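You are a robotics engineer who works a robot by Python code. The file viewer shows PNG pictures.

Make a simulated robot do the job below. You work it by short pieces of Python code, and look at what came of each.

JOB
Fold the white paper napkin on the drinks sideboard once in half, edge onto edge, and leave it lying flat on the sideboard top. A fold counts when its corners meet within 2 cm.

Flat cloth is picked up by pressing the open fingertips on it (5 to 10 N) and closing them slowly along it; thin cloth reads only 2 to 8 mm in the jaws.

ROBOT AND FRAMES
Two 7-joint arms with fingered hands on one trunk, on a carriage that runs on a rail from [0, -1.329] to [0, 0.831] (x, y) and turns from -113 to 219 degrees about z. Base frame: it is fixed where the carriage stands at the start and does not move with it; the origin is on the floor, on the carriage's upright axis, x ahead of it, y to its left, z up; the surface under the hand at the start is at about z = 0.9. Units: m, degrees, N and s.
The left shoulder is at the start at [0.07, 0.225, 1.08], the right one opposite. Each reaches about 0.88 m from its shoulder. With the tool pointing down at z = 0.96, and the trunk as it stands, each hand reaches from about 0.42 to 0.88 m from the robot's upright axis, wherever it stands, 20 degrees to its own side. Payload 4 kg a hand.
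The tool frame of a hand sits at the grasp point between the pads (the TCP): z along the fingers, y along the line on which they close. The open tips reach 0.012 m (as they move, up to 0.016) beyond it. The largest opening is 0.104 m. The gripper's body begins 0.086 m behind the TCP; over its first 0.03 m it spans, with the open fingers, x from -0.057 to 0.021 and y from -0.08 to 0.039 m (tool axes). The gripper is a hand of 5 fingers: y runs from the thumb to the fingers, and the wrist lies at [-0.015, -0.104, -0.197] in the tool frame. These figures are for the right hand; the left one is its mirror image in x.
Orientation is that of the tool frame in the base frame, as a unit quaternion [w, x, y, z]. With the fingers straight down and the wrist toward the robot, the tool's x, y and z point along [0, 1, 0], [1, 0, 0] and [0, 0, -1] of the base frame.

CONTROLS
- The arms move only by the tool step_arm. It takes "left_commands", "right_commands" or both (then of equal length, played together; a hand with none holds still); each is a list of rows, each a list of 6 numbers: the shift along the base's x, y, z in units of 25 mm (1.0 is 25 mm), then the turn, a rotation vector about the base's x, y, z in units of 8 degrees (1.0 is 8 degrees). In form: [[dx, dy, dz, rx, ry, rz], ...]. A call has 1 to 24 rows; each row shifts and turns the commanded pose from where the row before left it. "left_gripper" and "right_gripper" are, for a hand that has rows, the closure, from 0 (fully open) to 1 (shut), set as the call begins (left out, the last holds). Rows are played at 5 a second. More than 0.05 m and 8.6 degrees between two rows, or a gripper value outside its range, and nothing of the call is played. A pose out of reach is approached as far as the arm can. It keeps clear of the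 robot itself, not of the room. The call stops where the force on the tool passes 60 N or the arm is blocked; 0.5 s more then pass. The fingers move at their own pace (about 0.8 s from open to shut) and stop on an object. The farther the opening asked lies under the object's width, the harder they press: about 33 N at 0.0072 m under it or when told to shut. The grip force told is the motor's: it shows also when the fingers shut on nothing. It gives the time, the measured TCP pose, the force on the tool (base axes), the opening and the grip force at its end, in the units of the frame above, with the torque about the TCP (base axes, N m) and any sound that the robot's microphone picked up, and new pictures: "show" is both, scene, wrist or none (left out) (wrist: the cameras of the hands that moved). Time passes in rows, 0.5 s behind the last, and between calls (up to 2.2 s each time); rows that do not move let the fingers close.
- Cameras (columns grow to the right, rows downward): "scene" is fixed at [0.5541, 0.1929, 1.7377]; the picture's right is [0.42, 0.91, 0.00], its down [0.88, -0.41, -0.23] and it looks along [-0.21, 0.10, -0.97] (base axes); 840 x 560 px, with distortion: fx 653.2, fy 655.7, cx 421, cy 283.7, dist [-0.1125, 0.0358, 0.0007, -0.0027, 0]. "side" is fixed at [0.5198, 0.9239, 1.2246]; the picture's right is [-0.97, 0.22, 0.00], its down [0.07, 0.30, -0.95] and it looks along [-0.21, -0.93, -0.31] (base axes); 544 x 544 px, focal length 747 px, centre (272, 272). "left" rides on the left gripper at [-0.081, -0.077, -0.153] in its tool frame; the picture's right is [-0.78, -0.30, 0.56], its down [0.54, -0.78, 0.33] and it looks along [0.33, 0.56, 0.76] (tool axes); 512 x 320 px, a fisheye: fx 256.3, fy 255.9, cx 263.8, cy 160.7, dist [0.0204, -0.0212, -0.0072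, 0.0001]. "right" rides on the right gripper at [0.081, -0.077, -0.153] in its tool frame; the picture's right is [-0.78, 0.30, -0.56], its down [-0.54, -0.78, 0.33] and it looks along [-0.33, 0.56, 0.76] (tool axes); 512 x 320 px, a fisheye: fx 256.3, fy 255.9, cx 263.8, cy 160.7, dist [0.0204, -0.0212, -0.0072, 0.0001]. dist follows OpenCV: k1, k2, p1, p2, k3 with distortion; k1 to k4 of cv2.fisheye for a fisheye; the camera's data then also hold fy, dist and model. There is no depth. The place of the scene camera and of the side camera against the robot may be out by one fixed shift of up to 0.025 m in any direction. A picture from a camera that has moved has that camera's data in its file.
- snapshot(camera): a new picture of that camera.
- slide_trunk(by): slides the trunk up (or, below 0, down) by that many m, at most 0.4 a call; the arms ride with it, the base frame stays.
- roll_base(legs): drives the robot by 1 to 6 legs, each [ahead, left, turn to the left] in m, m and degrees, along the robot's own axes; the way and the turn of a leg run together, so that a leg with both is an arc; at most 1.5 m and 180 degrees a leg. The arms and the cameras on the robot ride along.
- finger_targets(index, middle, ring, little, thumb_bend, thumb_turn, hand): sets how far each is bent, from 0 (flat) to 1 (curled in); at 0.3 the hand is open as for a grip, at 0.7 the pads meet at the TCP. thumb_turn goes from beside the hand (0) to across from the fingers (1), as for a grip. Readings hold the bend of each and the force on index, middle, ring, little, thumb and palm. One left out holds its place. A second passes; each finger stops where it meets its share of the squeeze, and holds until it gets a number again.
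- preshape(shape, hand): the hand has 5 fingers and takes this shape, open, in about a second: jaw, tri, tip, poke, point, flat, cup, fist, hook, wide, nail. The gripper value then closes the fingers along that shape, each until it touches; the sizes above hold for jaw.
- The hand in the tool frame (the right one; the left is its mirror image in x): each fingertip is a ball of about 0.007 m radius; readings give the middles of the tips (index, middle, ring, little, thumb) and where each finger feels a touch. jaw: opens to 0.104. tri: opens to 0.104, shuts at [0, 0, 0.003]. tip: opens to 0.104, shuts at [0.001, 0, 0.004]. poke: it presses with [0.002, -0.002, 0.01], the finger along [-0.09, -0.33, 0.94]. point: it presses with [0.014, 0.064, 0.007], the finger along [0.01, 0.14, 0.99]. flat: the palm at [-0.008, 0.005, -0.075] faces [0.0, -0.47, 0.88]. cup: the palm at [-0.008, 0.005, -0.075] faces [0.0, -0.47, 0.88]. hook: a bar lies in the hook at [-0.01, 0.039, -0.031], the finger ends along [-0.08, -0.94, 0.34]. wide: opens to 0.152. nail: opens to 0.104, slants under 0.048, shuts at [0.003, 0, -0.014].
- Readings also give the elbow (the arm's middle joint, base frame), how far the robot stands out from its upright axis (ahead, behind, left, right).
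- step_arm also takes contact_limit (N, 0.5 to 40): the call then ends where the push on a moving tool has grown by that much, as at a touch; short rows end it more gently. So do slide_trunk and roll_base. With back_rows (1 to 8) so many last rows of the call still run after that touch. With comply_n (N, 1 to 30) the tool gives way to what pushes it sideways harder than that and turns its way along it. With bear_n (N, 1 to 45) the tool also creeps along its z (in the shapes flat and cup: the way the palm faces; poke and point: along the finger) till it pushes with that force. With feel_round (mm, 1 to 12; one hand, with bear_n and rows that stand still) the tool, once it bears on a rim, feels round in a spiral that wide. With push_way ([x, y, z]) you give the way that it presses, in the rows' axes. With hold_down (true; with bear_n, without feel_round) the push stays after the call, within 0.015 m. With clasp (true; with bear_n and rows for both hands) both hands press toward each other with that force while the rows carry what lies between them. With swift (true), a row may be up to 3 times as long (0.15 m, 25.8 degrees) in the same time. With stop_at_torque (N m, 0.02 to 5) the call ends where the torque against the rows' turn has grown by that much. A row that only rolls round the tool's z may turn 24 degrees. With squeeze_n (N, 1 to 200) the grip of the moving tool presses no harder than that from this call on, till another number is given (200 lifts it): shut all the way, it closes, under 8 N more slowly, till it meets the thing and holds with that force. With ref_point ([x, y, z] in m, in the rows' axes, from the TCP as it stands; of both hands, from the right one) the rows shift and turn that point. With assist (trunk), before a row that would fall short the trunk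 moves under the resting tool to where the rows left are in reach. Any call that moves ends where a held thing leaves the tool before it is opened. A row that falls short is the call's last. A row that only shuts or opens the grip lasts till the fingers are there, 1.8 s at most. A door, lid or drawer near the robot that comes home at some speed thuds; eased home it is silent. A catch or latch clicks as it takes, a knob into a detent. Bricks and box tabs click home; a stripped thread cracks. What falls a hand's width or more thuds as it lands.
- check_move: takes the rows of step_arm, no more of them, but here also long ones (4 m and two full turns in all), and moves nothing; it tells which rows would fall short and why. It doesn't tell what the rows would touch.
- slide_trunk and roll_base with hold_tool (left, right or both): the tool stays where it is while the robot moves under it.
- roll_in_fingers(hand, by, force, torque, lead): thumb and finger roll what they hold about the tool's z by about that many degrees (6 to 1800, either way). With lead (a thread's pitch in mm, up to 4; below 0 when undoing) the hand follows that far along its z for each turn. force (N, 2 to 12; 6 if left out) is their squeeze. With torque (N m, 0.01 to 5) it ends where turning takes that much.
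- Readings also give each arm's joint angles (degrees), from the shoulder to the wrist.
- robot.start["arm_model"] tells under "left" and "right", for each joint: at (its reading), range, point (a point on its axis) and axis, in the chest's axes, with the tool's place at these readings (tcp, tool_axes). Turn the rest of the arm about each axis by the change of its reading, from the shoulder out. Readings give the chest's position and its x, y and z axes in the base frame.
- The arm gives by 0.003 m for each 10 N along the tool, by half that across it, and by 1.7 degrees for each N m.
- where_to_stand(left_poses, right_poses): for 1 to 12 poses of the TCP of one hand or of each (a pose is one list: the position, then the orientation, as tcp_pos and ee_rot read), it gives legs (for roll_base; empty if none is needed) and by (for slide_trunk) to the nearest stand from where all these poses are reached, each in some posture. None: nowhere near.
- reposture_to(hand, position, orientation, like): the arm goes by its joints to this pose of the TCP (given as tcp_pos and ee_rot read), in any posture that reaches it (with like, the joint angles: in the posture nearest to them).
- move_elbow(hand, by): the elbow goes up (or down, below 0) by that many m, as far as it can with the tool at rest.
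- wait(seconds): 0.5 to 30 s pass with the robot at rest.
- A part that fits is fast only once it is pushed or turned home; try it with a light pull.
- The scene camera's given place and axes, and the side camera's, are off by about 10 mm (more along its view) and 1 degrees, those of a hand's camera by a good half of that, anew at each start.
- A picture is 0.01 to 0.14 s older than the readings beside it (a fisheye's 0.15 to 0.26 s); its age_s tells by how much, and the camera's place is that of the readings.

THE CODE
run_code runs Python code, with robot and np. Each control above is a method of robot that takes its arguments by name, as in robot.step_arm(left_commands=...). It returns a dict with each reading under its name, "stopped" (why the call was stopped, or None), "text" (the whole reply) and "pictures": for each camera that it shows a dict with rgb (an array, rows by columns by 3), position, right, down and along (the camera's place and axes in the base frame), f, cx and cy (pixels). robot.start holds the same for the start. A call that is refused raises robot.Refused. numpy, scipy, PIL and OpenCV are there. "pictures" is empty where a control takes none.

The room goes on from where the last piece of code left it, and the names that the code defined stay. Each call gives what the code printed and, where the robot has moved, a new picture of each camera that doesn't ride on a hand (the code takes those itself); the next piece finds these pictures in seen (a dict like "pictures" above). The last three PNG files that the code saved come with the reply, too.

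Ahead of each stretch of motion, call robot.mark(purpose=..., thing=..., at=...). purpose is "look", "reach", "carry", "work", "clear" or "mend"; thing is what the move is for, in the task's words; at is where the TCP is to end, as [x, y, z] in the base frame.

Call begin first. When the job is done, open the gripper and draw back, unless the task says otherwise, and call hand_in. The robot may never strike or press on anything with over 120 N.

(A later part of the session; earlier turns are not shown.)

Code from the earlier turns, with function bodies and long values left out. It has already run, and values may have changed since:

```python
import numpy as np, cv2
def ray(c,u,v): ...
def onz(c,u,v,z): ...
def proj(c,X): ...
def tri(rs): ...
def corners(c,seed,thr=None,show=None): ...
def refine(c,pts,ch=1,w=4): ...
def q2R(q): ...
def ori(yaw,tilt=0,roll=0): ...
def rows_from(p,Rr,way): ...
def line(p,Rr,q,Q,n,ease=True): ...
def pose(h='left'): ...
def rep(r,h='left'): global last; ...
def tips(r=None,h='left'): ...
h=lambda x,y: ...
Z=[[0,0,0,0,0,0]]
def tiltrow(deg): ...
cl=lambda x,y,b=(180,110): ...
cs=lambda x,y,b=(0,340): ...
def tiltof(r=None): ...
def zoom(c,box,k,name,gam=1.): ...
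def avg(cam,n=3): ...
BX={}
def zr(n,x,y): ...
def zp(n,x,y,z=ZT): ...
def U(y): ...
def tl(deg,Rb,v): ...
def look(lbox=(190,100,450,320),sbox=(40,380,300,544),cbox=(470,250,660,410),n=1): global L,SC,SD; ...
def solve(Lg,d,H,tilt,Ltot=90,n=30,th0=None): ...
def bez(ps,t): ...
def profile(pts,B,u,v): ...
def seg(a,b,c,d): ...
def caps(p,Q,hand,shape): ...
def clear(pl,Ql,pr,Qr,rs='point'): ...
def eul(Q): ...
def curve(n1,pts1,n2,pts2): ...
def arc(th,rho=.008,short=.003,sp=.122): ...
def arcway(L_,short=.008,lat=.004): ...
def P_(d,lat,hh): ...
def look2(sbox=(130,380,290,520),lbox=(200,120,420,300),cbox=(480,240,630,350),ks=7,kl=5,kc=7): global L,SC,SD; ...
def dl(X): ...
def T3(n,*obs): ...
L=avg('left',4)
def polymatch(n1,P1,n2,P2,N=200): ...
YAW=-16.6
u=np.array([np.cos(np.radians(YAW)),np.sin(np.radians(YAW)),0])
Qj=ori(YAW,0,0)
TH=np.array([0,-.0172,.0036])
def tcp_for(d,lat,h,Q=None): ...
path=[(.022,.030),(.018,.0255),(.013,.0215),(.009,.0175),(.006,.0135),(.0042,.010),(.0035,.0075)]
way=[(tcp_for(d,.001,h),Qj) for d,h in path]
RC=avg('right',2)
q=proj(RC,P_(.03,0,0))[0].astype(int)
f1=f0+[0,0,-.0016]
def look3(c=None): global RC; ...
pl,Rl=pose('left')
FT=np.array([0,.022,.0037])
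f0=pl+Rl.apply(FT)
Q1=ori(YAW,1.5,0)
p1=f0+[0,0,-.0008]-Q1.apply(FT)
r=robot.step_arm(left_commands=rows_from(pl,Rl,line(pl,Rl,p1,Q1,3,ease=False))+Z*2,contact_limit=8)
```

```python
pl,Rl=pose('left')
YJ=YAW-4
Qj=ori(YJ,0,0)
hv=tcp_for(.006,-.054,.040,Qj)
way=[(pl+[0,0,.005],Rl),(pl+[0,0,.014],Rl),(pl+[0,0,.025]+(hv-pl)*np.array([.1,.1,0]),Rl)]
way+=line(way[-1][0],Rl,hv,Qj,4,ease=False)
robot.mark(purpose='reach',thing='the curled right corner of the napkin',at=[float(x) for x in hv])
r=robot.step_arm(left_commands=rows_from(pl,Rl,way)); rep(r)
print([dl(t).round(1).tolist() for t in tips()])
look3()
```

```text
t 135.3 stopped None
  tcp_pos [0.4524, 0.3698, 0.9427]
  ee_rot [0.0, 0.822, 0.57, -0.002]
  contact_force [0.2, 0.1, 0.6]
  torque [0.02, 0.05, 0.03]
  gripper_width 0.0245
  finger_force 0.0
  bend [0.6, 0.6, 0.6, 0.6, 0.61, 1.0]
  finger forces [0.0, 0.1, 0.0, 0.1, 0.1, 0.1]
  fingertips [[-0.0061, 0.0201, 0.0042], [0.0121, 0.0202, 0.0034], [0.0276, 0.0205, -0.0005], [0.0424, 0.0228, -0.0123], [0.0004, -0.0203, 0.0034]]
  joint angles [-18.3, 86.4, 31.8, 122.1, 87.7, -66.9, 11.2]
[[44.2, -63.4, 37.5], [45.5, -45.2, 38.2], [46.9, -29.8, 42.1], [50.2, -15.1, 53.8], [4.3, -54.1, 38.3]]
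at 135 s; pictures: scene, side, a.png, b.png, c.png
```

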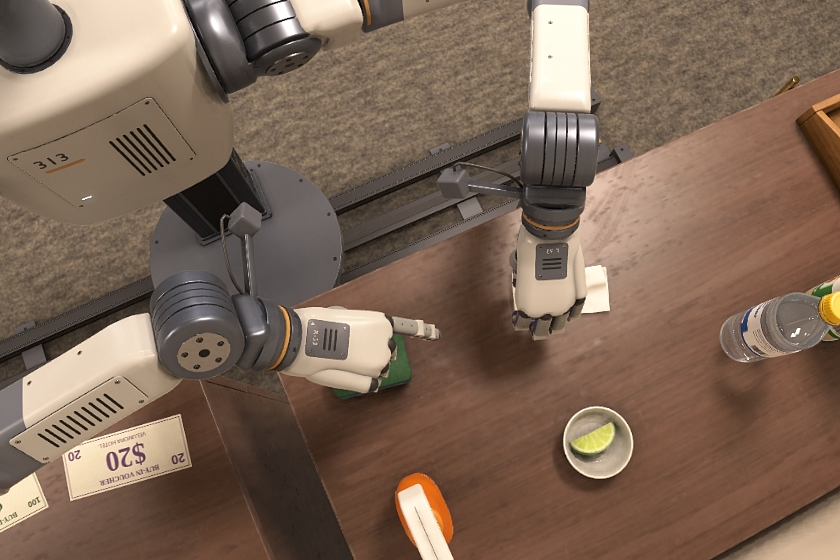

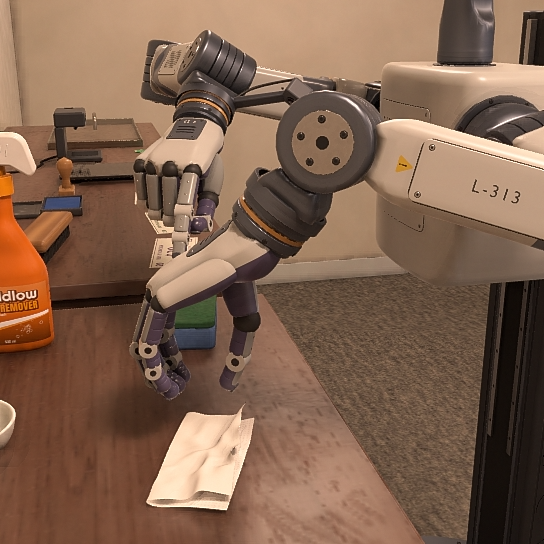

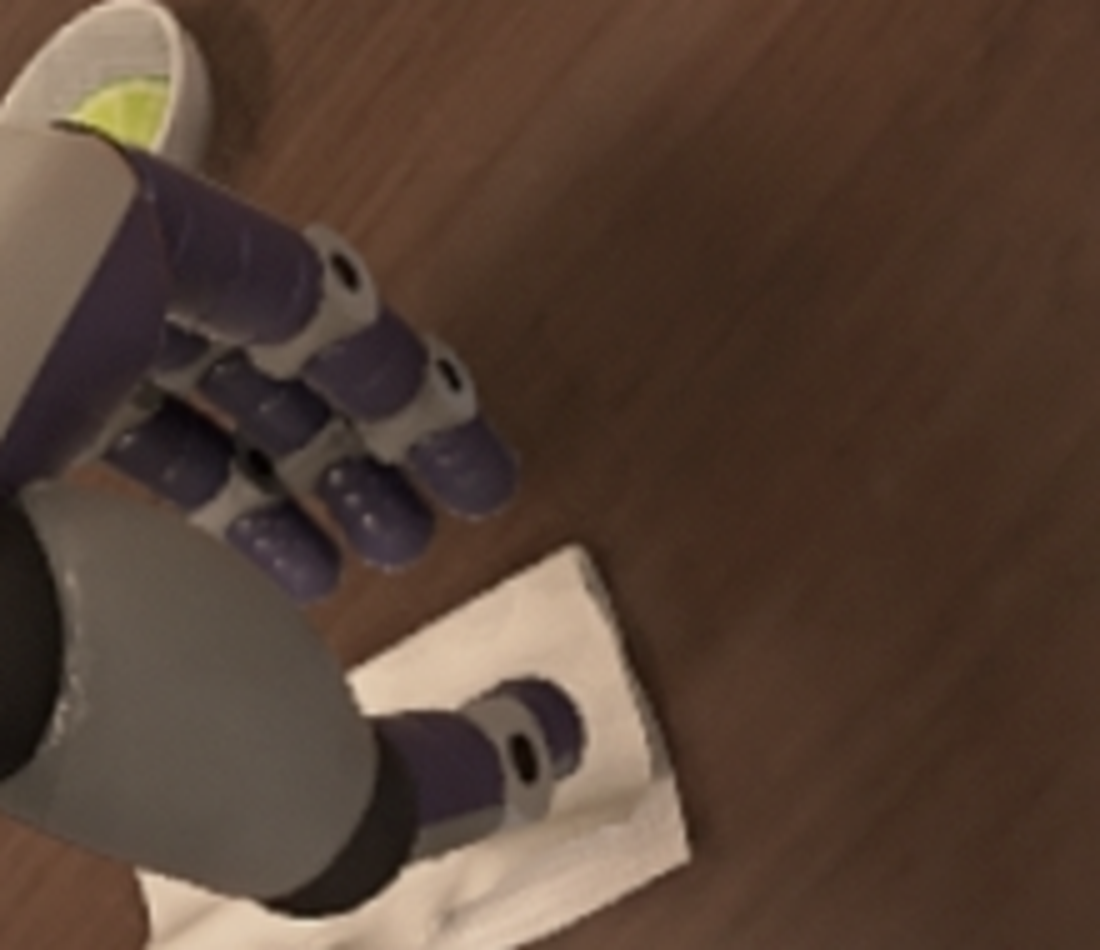

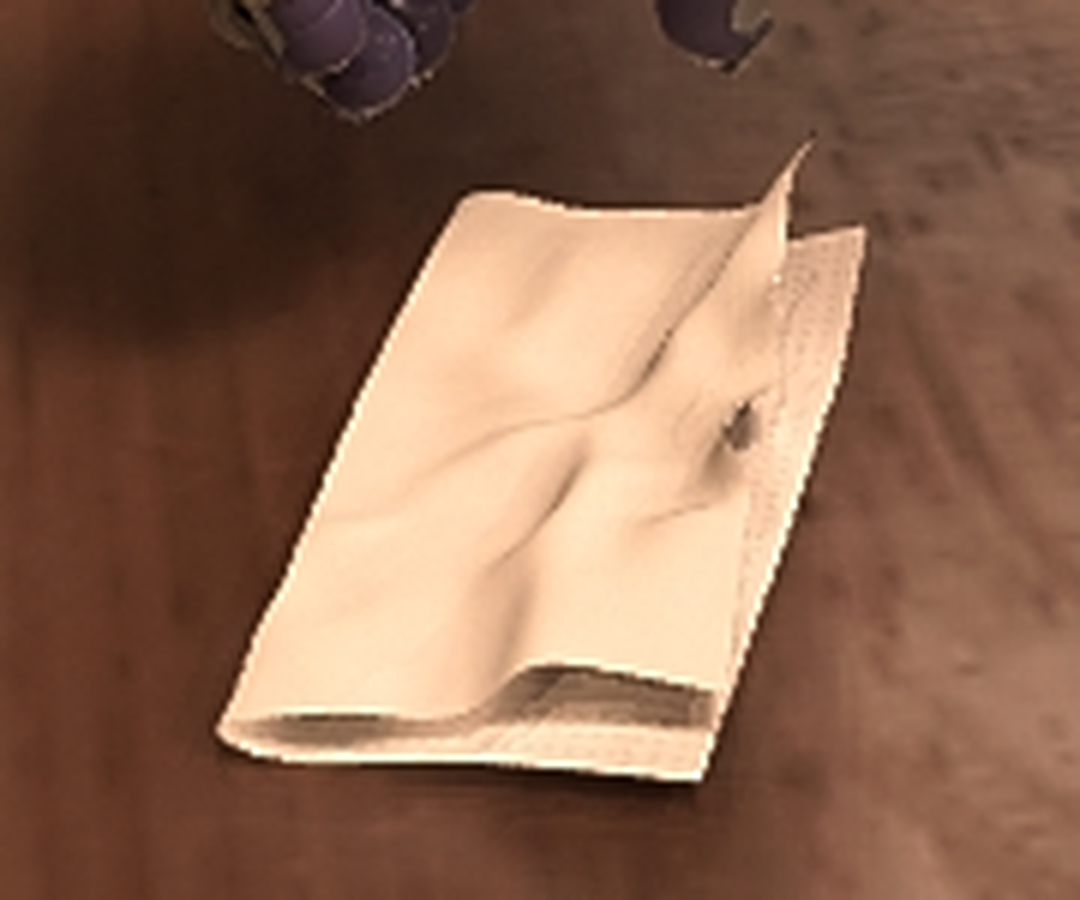

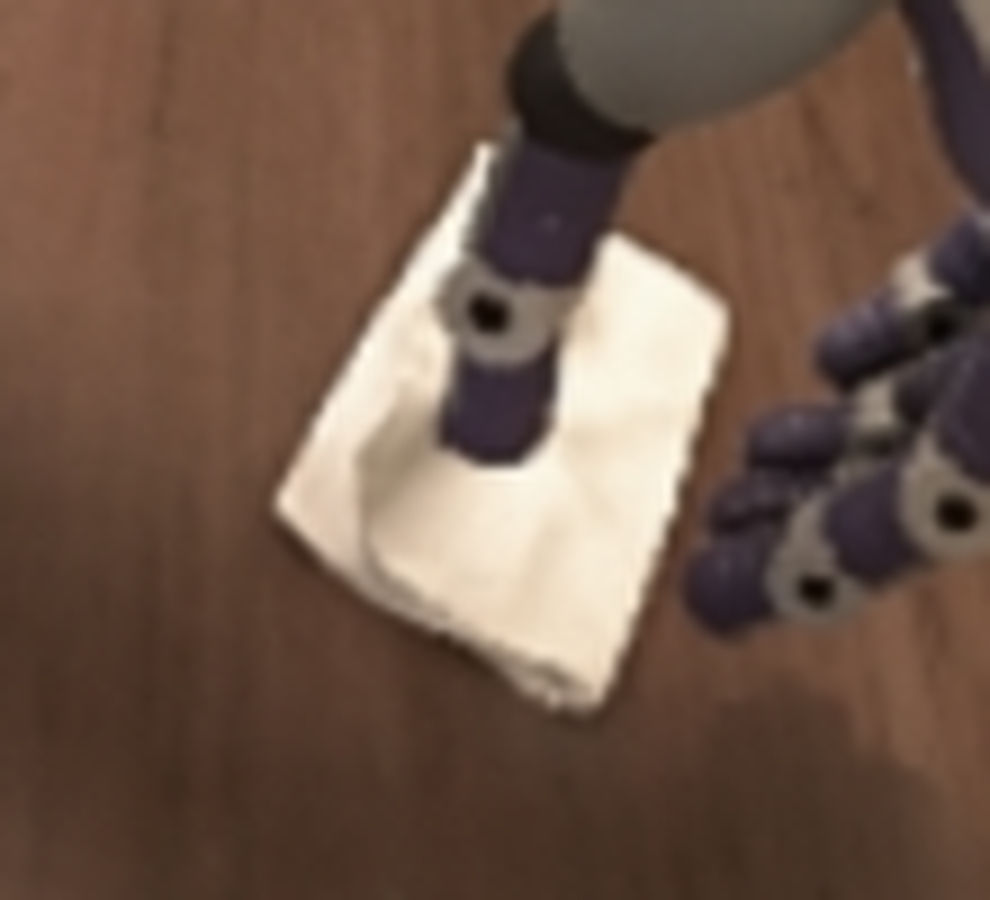

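```python
T3('A',('SD',864,228),('L',692,858))
T3('D',('SD',812,138),('L',650,783))
T3('FA',('SD',465,197),('L',578,542))
print(dl(zp('SD',703,780,.904)).round(1),dl(zp('SD',218,735,.904)).round(1))
print('RC', dl(tri([zr('SD',864,228),zr('RC',272,508)])[0]).round(1), dl(tri([zr('SD',812,138),zr('RC',358,462)])[0]).round(1))
print('thumb in pics',[(n,((proj(globals()[n],tips()[4])[0]-BX[n][0][:2]+.5)*BX[n][1]).round()) for n in ('L','SD','RC')])
```

```text
A [0.4116 0.3815 0.9077] [-17.9 -56.4   6.7] [0.3 0.3]
D [0.4193 0.3751 0.9198] [ -8.7 -60.3  18.8] [1.4 1.4]
FA [0.4651 0.3596 0.9076] [ 39.6 -62.1   6.6] [0.2 0.2]
[-9.8 64.6  3. ] [47.1 59.8  3. ]
RC [-16.1 -51.2   9.8] [ -8.9 -50.3  24. ]
thumb in pics [('L', array([524., 725.])), ('SD', array([702.,  25.])), ('RC', array([463., 448.]))]
at 135 s; pictures: none, as the robot has not moved
```

```python
pl,Rl=pose('left')
TH=np.array([0,-.0172,.0036])
path=[(-.002,.032),(-.0055,.0268),(-.009,.022),(-.0115,.0175),(-.013,.013),(-.014,.010),(-.014,.0072)]
way=[(tcp_for(d,-.052,h,Qj),Qj) for d,h in path]
robot.mark(purpose='work',thing='press the curled right corner of the napkin flat',at=[float(x) for x in way[-1][0]])
r=robot.step_arm(left_commands=rows_from(pl,Rl,way),left_gripper=.82,contact_limit=5); rep(r)
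print([dl(t).round(1).tolist() for t in tips()])
look3(P_(.01,-.02,0))
```

```text
t 137.4 stopped None
  tcp_pos [0.4311, 0.3793, 0.9132]
  ee_rot [0.001, 0.822, 0.57, -0.002]
  contact_force [-0.2, 0.2, 1.7]
  torque [-0.01, -0.02, 0.04]
  gripper_width 0.0193
  finger_force 0.0
  bend [0.63, 0.63, 0.63, 0.63, 0.63, 1.0]
  finger forces [0.0, 0.0, 0.0, 0.0, 0.0, 0.1]
  fingertips [[-0.006, 0.0167, 0.0042], [0.0103, 0.017, 0.0045], [0.0274, 0.0168, 0.0006], [0.0426, 0.019, -0.0126], [0.0, -0.0179, 0.0028]]
  joint angles [-22.8, 77.7, 36.3, 125.0, 83.1, -70.5, 8.2]
[[17.7, -60.0, 8.0], [19.1, -43.8, 7.6], [20.1, -26.7, 11.5], [23.3, -11.6, 24.6], [-16.4, -51.7, 9.4]]
at 137 s; pictures: scene, side, a.png, b.png, c.png
```

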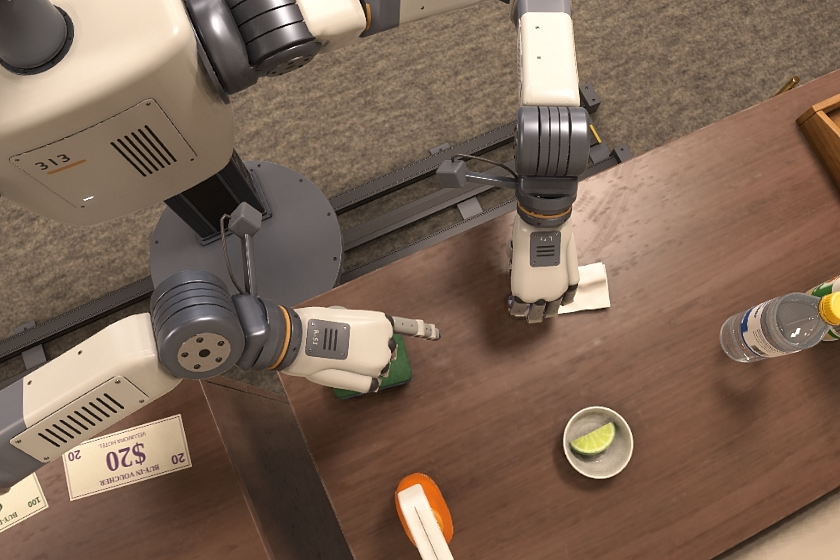

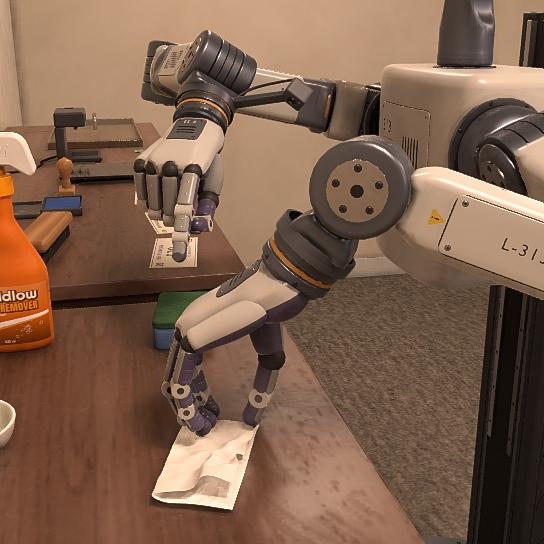

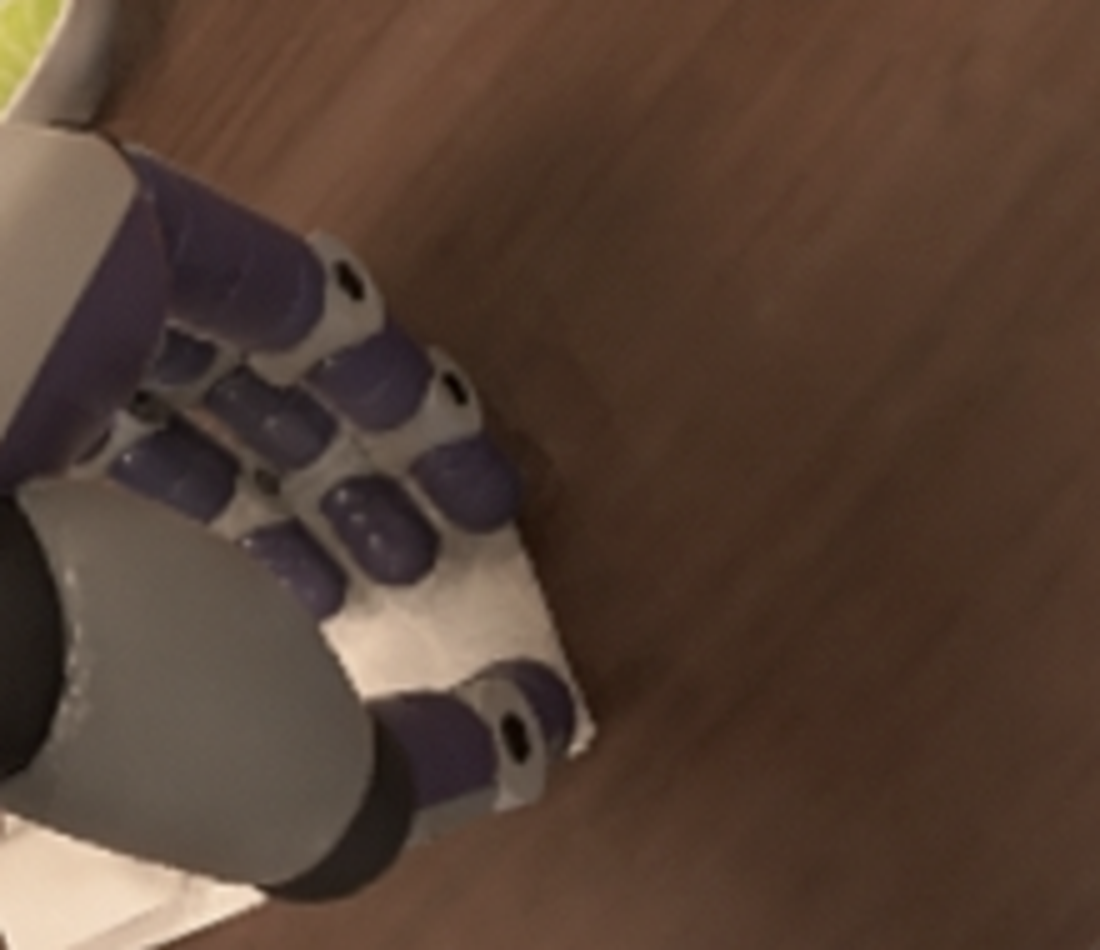

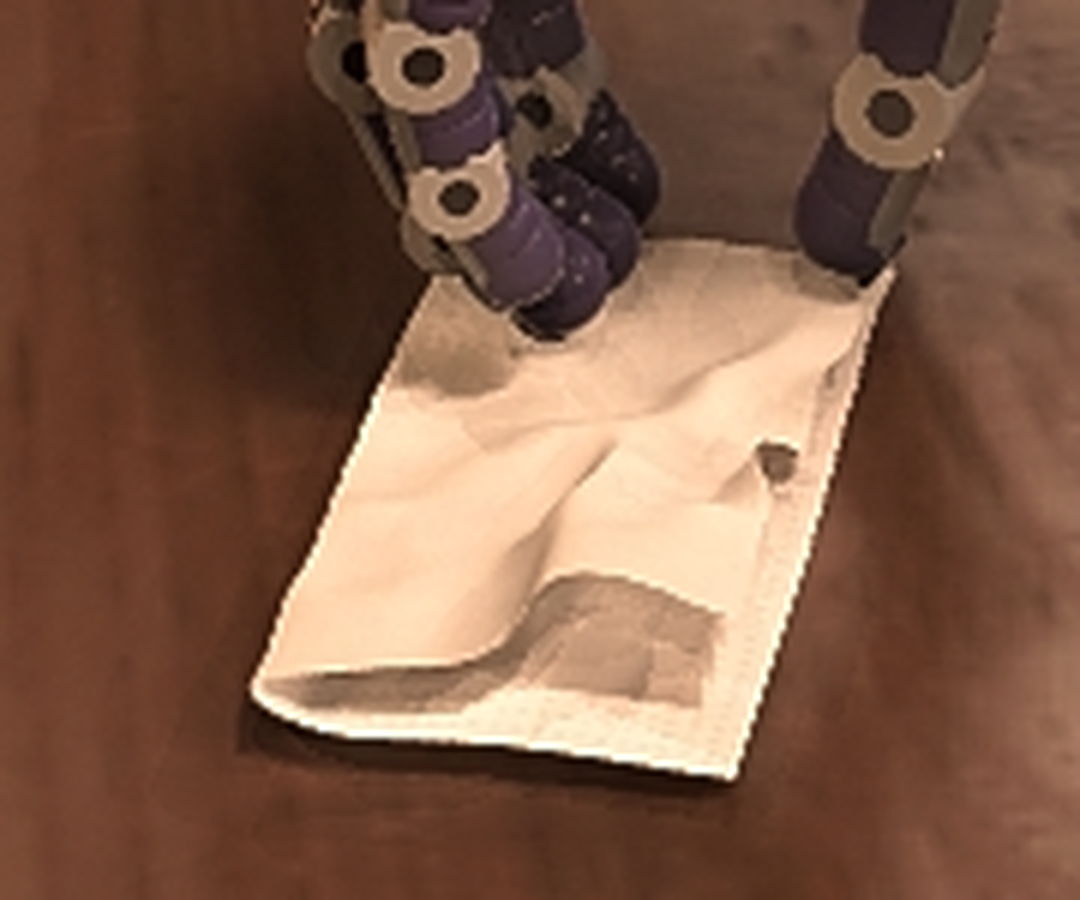

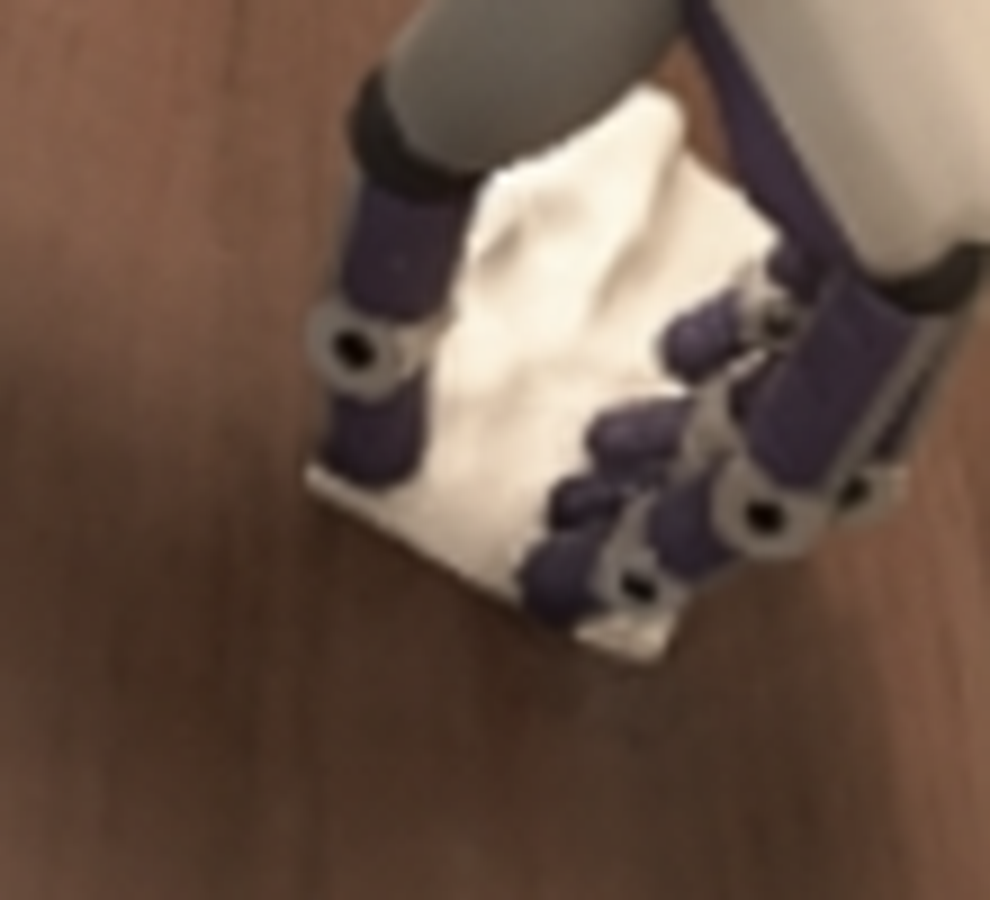

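```python
pl,Rl=pose('left')
FT=np.array([0,.017,.004])
f0=pl+Rl.apply(FT)
Q1=ori(YJ,2.0,0)
p1=f0+[0,0,-.0005]-Q1.apply(FT)
r=robot.step_arm(left_commands=rows_from(pl,Rl,line(pl,Rl,p1,Q1,2,ease=False))+Z*2,bear_n=4.5,push_way=[0,0,-1]); rep(r)
print([dl(t).round(1).tolist() for t in tips()])
look3(P_(.01,-.02,0))
```

```text
t 138.8 stopped None
  tcp_pos [0.4308, 0.3785, 0.9099]
  ee_rot [0.015, 0.822, 0.57, 0.011]
  contact_force [0.2, -0.5, -0.7]
  torque [0.01, -0.01, -0.03]
  gripper_width 0.0165
  finger_force 5.4
  bend [0.7, 0.68, 0.67, 0.67, 0.8, 1.0]
  finger forces [0.1, 0.1, 0.1, 0.0, 0.0, 0.0]
  fingertips [[-0.0071, 0.0098, 0.0019], [0.0111, 0.0116, 0.0016], [0.0268, 0.0113, -0.0005], [0.0431, 0.0129, -0.0122], [-0.0004, -0.0016, -0.0016]]
  joint angles [-23.1, 74.6, 37.3, 126.3, 81.2, -70.2, 7.2]
[[10.7, -61.5, 7.4], [13.8, -43.5, 7.7], [14.5, -27.8, 9.8], [16.7, -11.6, 21.6], [-0.3, -54.0, 10.4]]
at 139 s; pictures: scene, side, a.png, b.png, c.png
```

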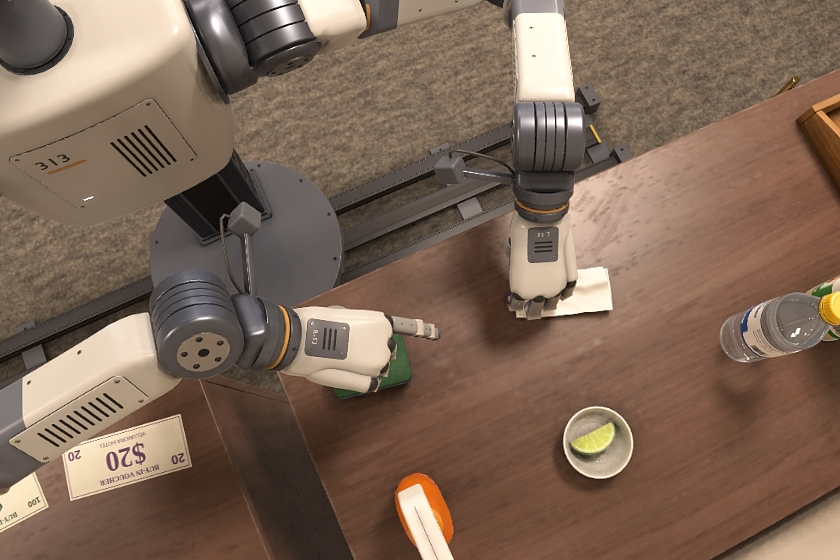

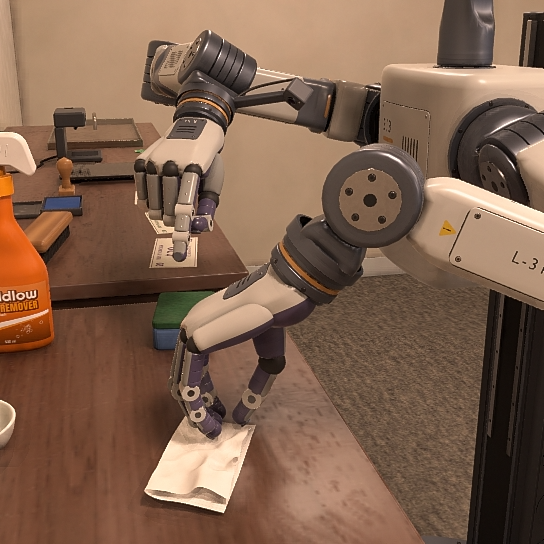

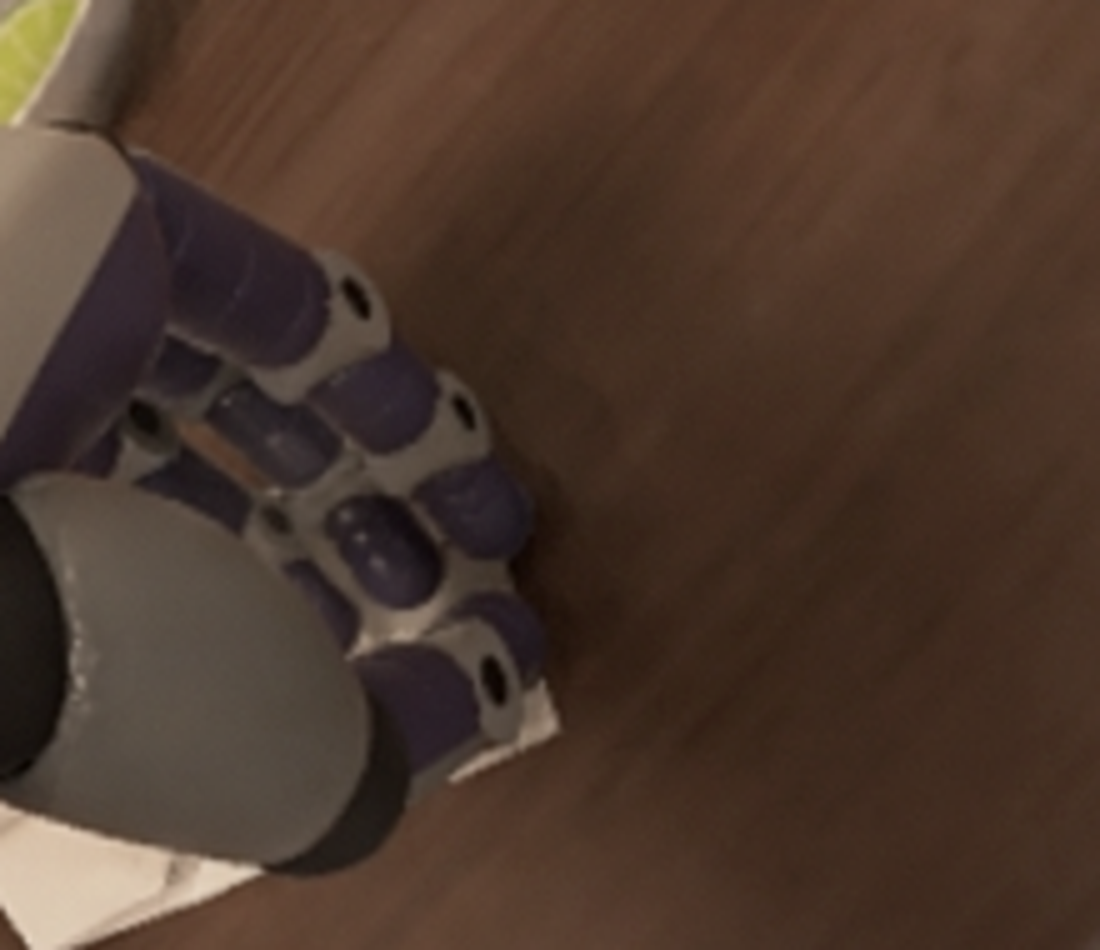

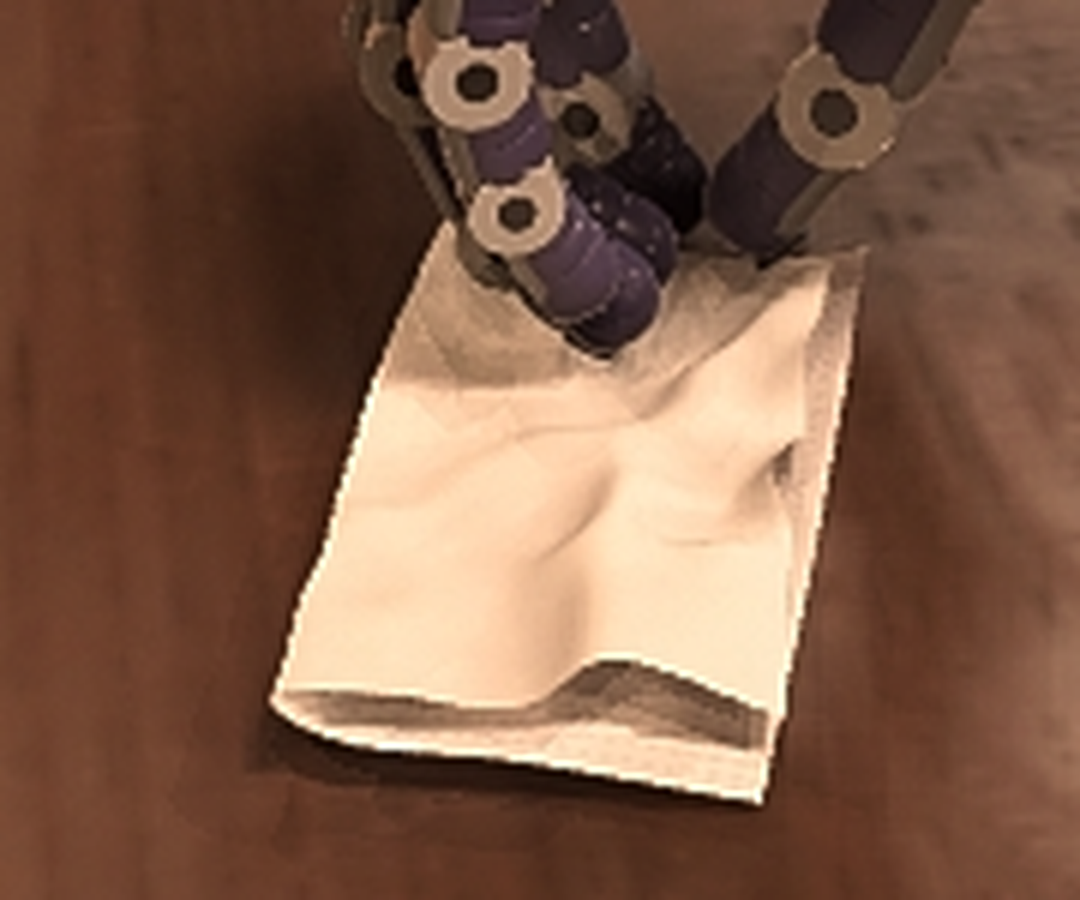

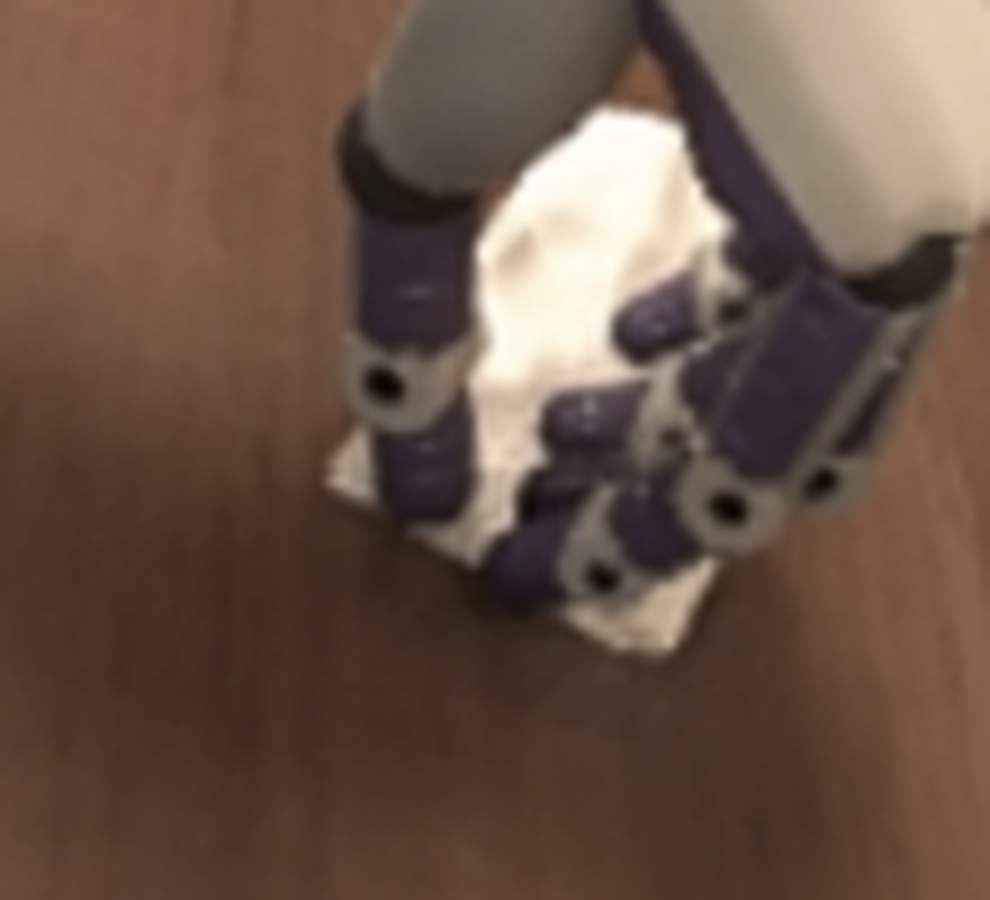

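```python
pl,Rl=pose('left')
way=[(pl+[0,0,h],Rl) for h in (.003,.008,.016,.028,.042,.055,.062)]
robot.mark(purpose='clear',thing='the folded napkin',at=[float(x) for x in way[-1][0]])
r=robot.step_arm(left_commands=rows_from(pl,Rl,way),left_gripper=.7); rep(r)
print([dl(t).round(1).tolist() for t in tips()])
look3(P_(.01,0,0))
BX['L']=((140,130,360,320),5); zoom(L,*BX['L'],'a.png',.9)
```

```text
t 141.1 stopped None
  tcp_pos [0.4324, 0.3797, 0.9716]
  ee_rot [0.015, 0.822, 0.57, 0.012]
  contact_force [0.7, 0.3, -0.3]
  torque [0.0, -0.02, -0.01]
  gripper_width 0.0327
  finger_force 0.1
  bend [0.58, 0.58, 0.58, 0.58, 0.58, 1.0]
  finger forces [0.1, 0.1, 0.0, 0.0, 0.0, 0.0]
  fingertips [[-0.0059, 0.0226, 0.0046], [0.0099, 0.0229, 0.0032], [0.0267, 0.023, 0.0006], [0.0422, 0.0251, -0.0117], [0.0004, -0.0241, 0.0031]]
  joint angles [-17.9, 80.3, 41.2, 124.2, 88.8, -75.5, 9.2]
[[24.9, -59.6, 66.9], [26.2, -43.8, 68.3], [27.3, -27.1, 71.0], [30.0, -11.8, 83.4], [-21.3, -50.1, 66.6]]
at 141 s; pictures: scene, side, b.png, c.png, a.png
```

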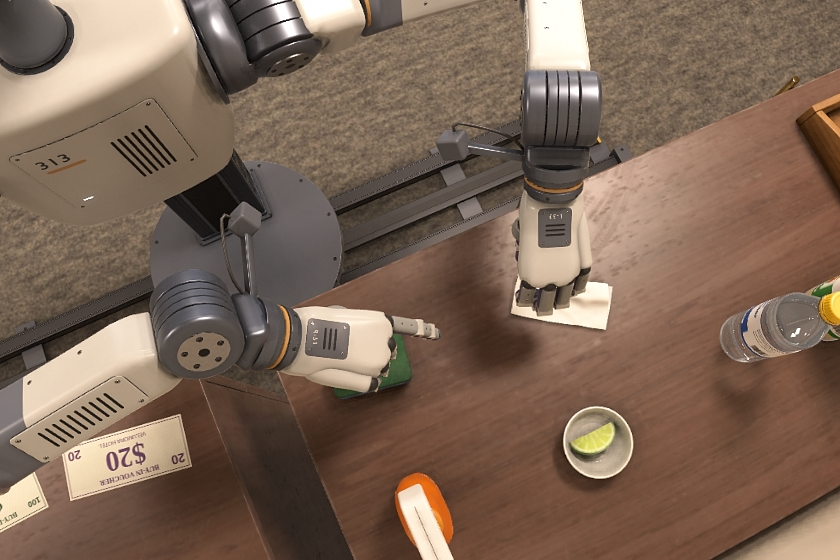

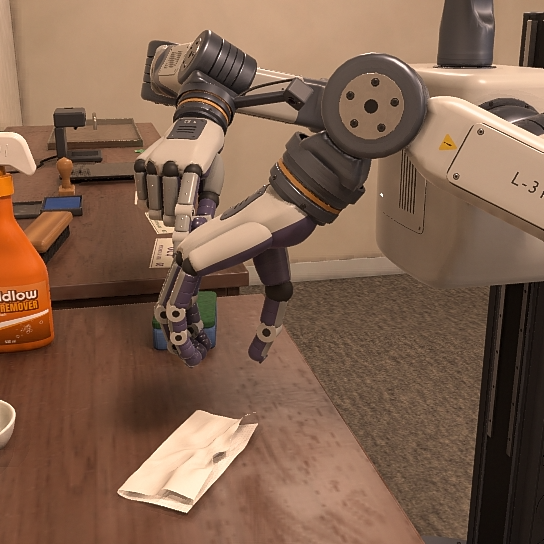

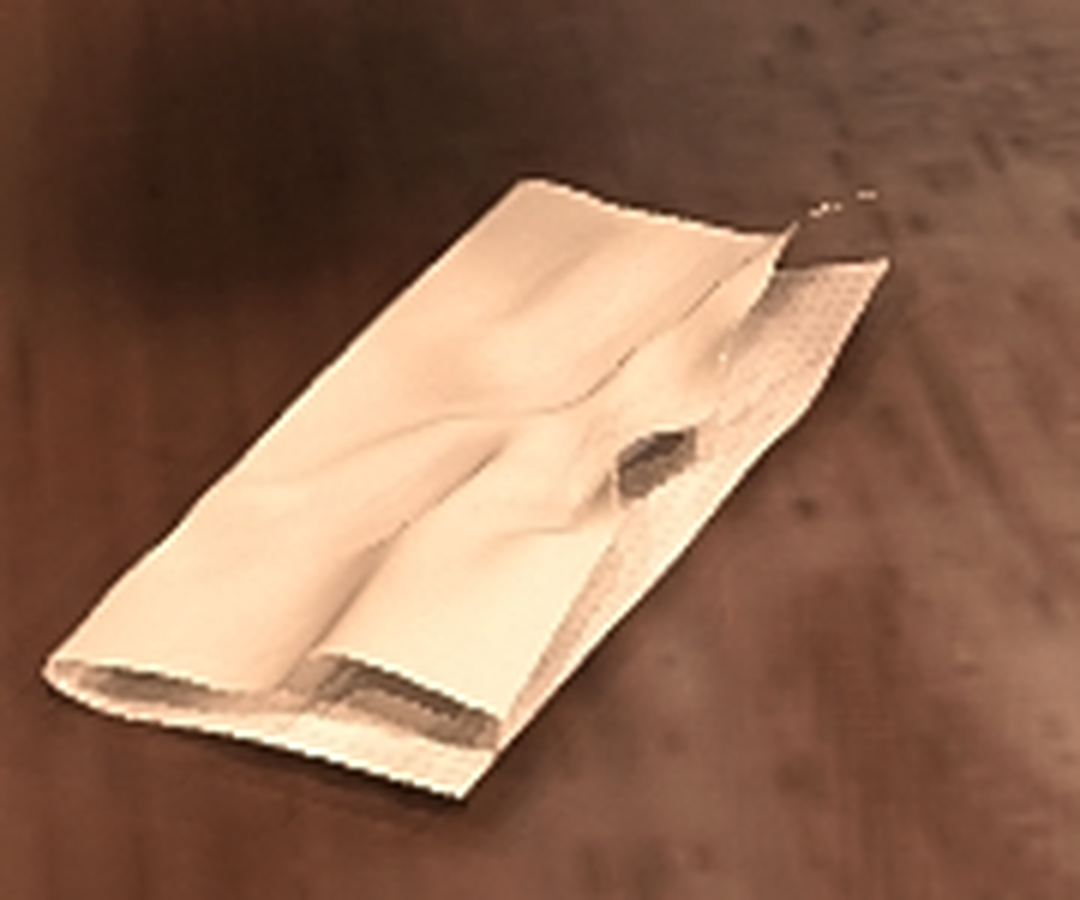

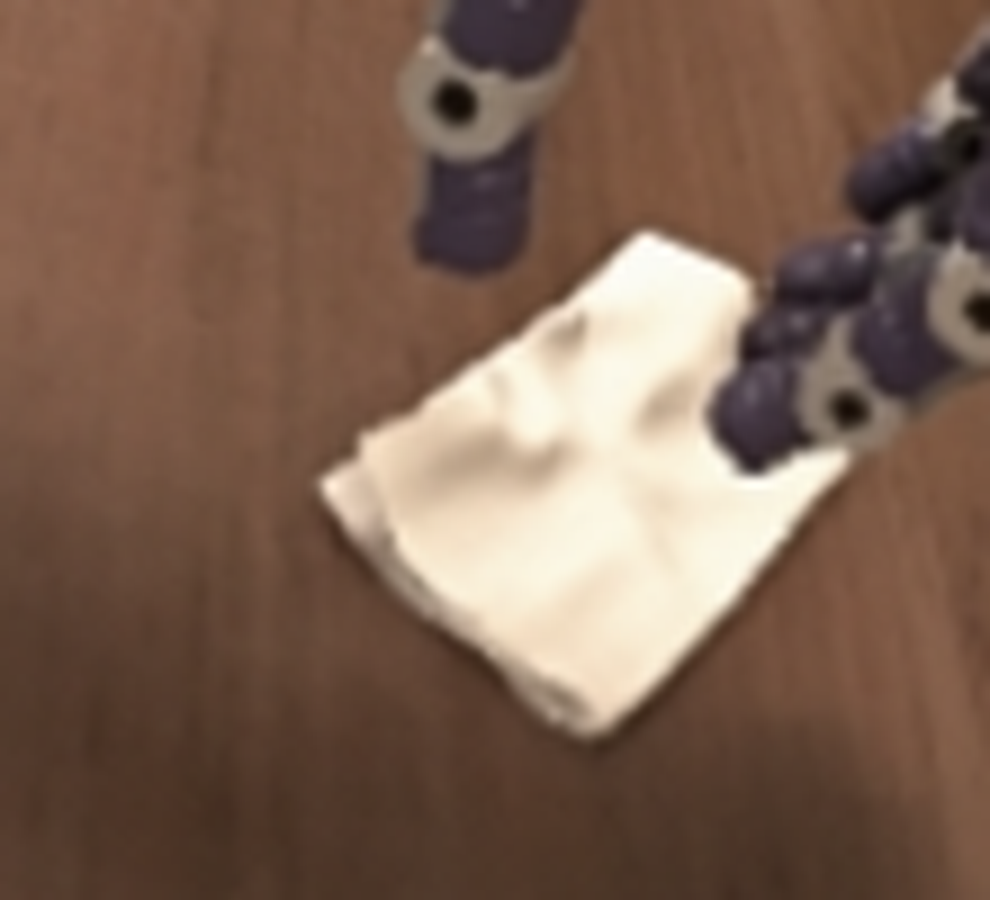

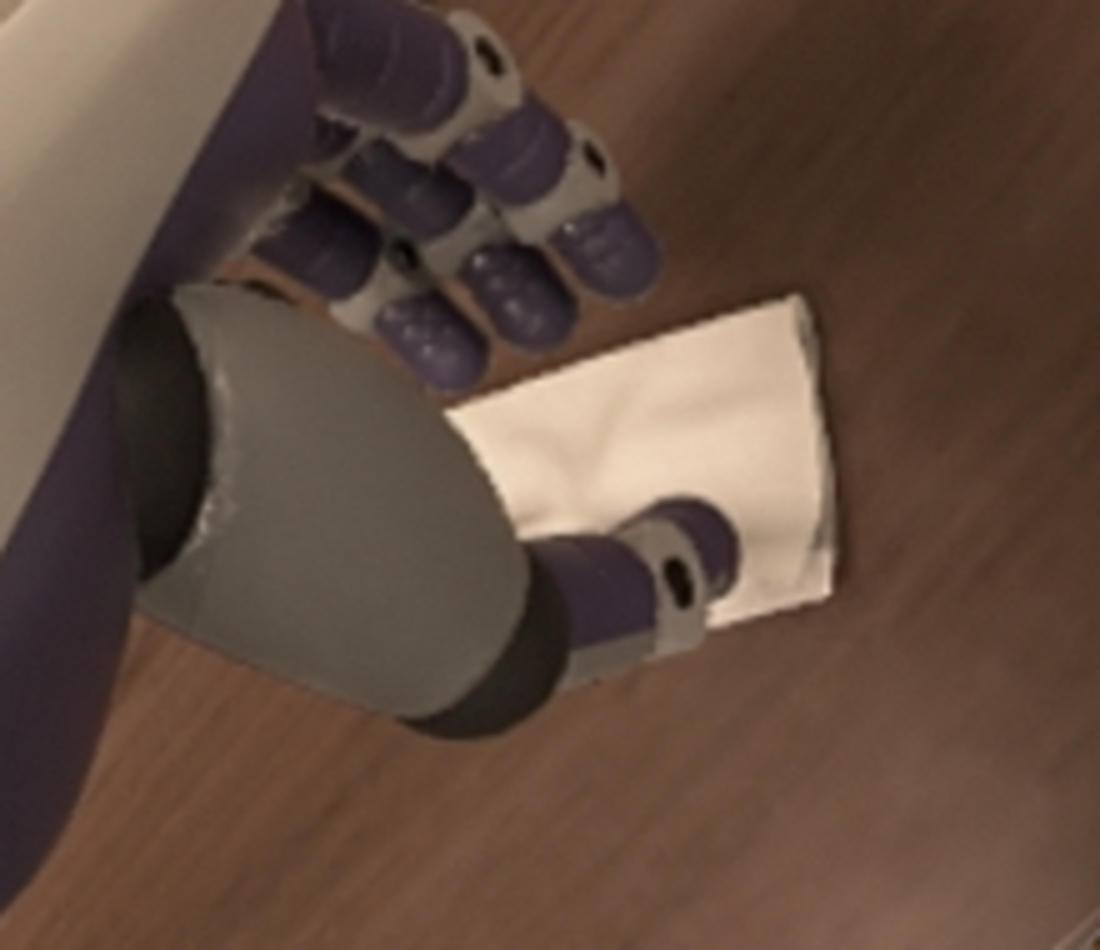

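```python
T3('A',('SD',890,260),('L',833,597))
T3('D',('SD',882,194),('L',815,557))
T3('FA',('SD',522,184),('L',800,293))
print('RC A', dl(tri([zr('SD',890,260),zr('RC',316,487)])[0]).round(1),'D', dl(tri([zr('SD',882,194),zr('RC',360,435)])[0]).round(1))
SC=avg('scene',5); SD=avg('side',5); L=avg('left',4)
BX['SC']=((505,262,625,342),10); zoom(SC,*BX['SC'],'c.png',1.6)
BX['SD']=((110,400,270,520),8); zoom(SD,*BX['SD'],'b.png',1.6)
BX['L']=((220,180,320,270),10); zoom(L,*BX['L'],'a.png',1.6)
```

```text
A [0.4105 0.3918 0.9083] [-21.9 -46.9   7.3] [0.1 0.1]
D [0.4126 0.3874 0.9171] [-18.6 -50.4  16.1] [2.1 2.1]
FA [0.4575 0.3567 0.9078] [ 33.2 -67.    6.8] [1.3 1.3]
RC A [-20.  -42.   10.3] D [-18.7 -40.2  21.3]
at 141 s; pictures: c.png, b.png, a.png
```

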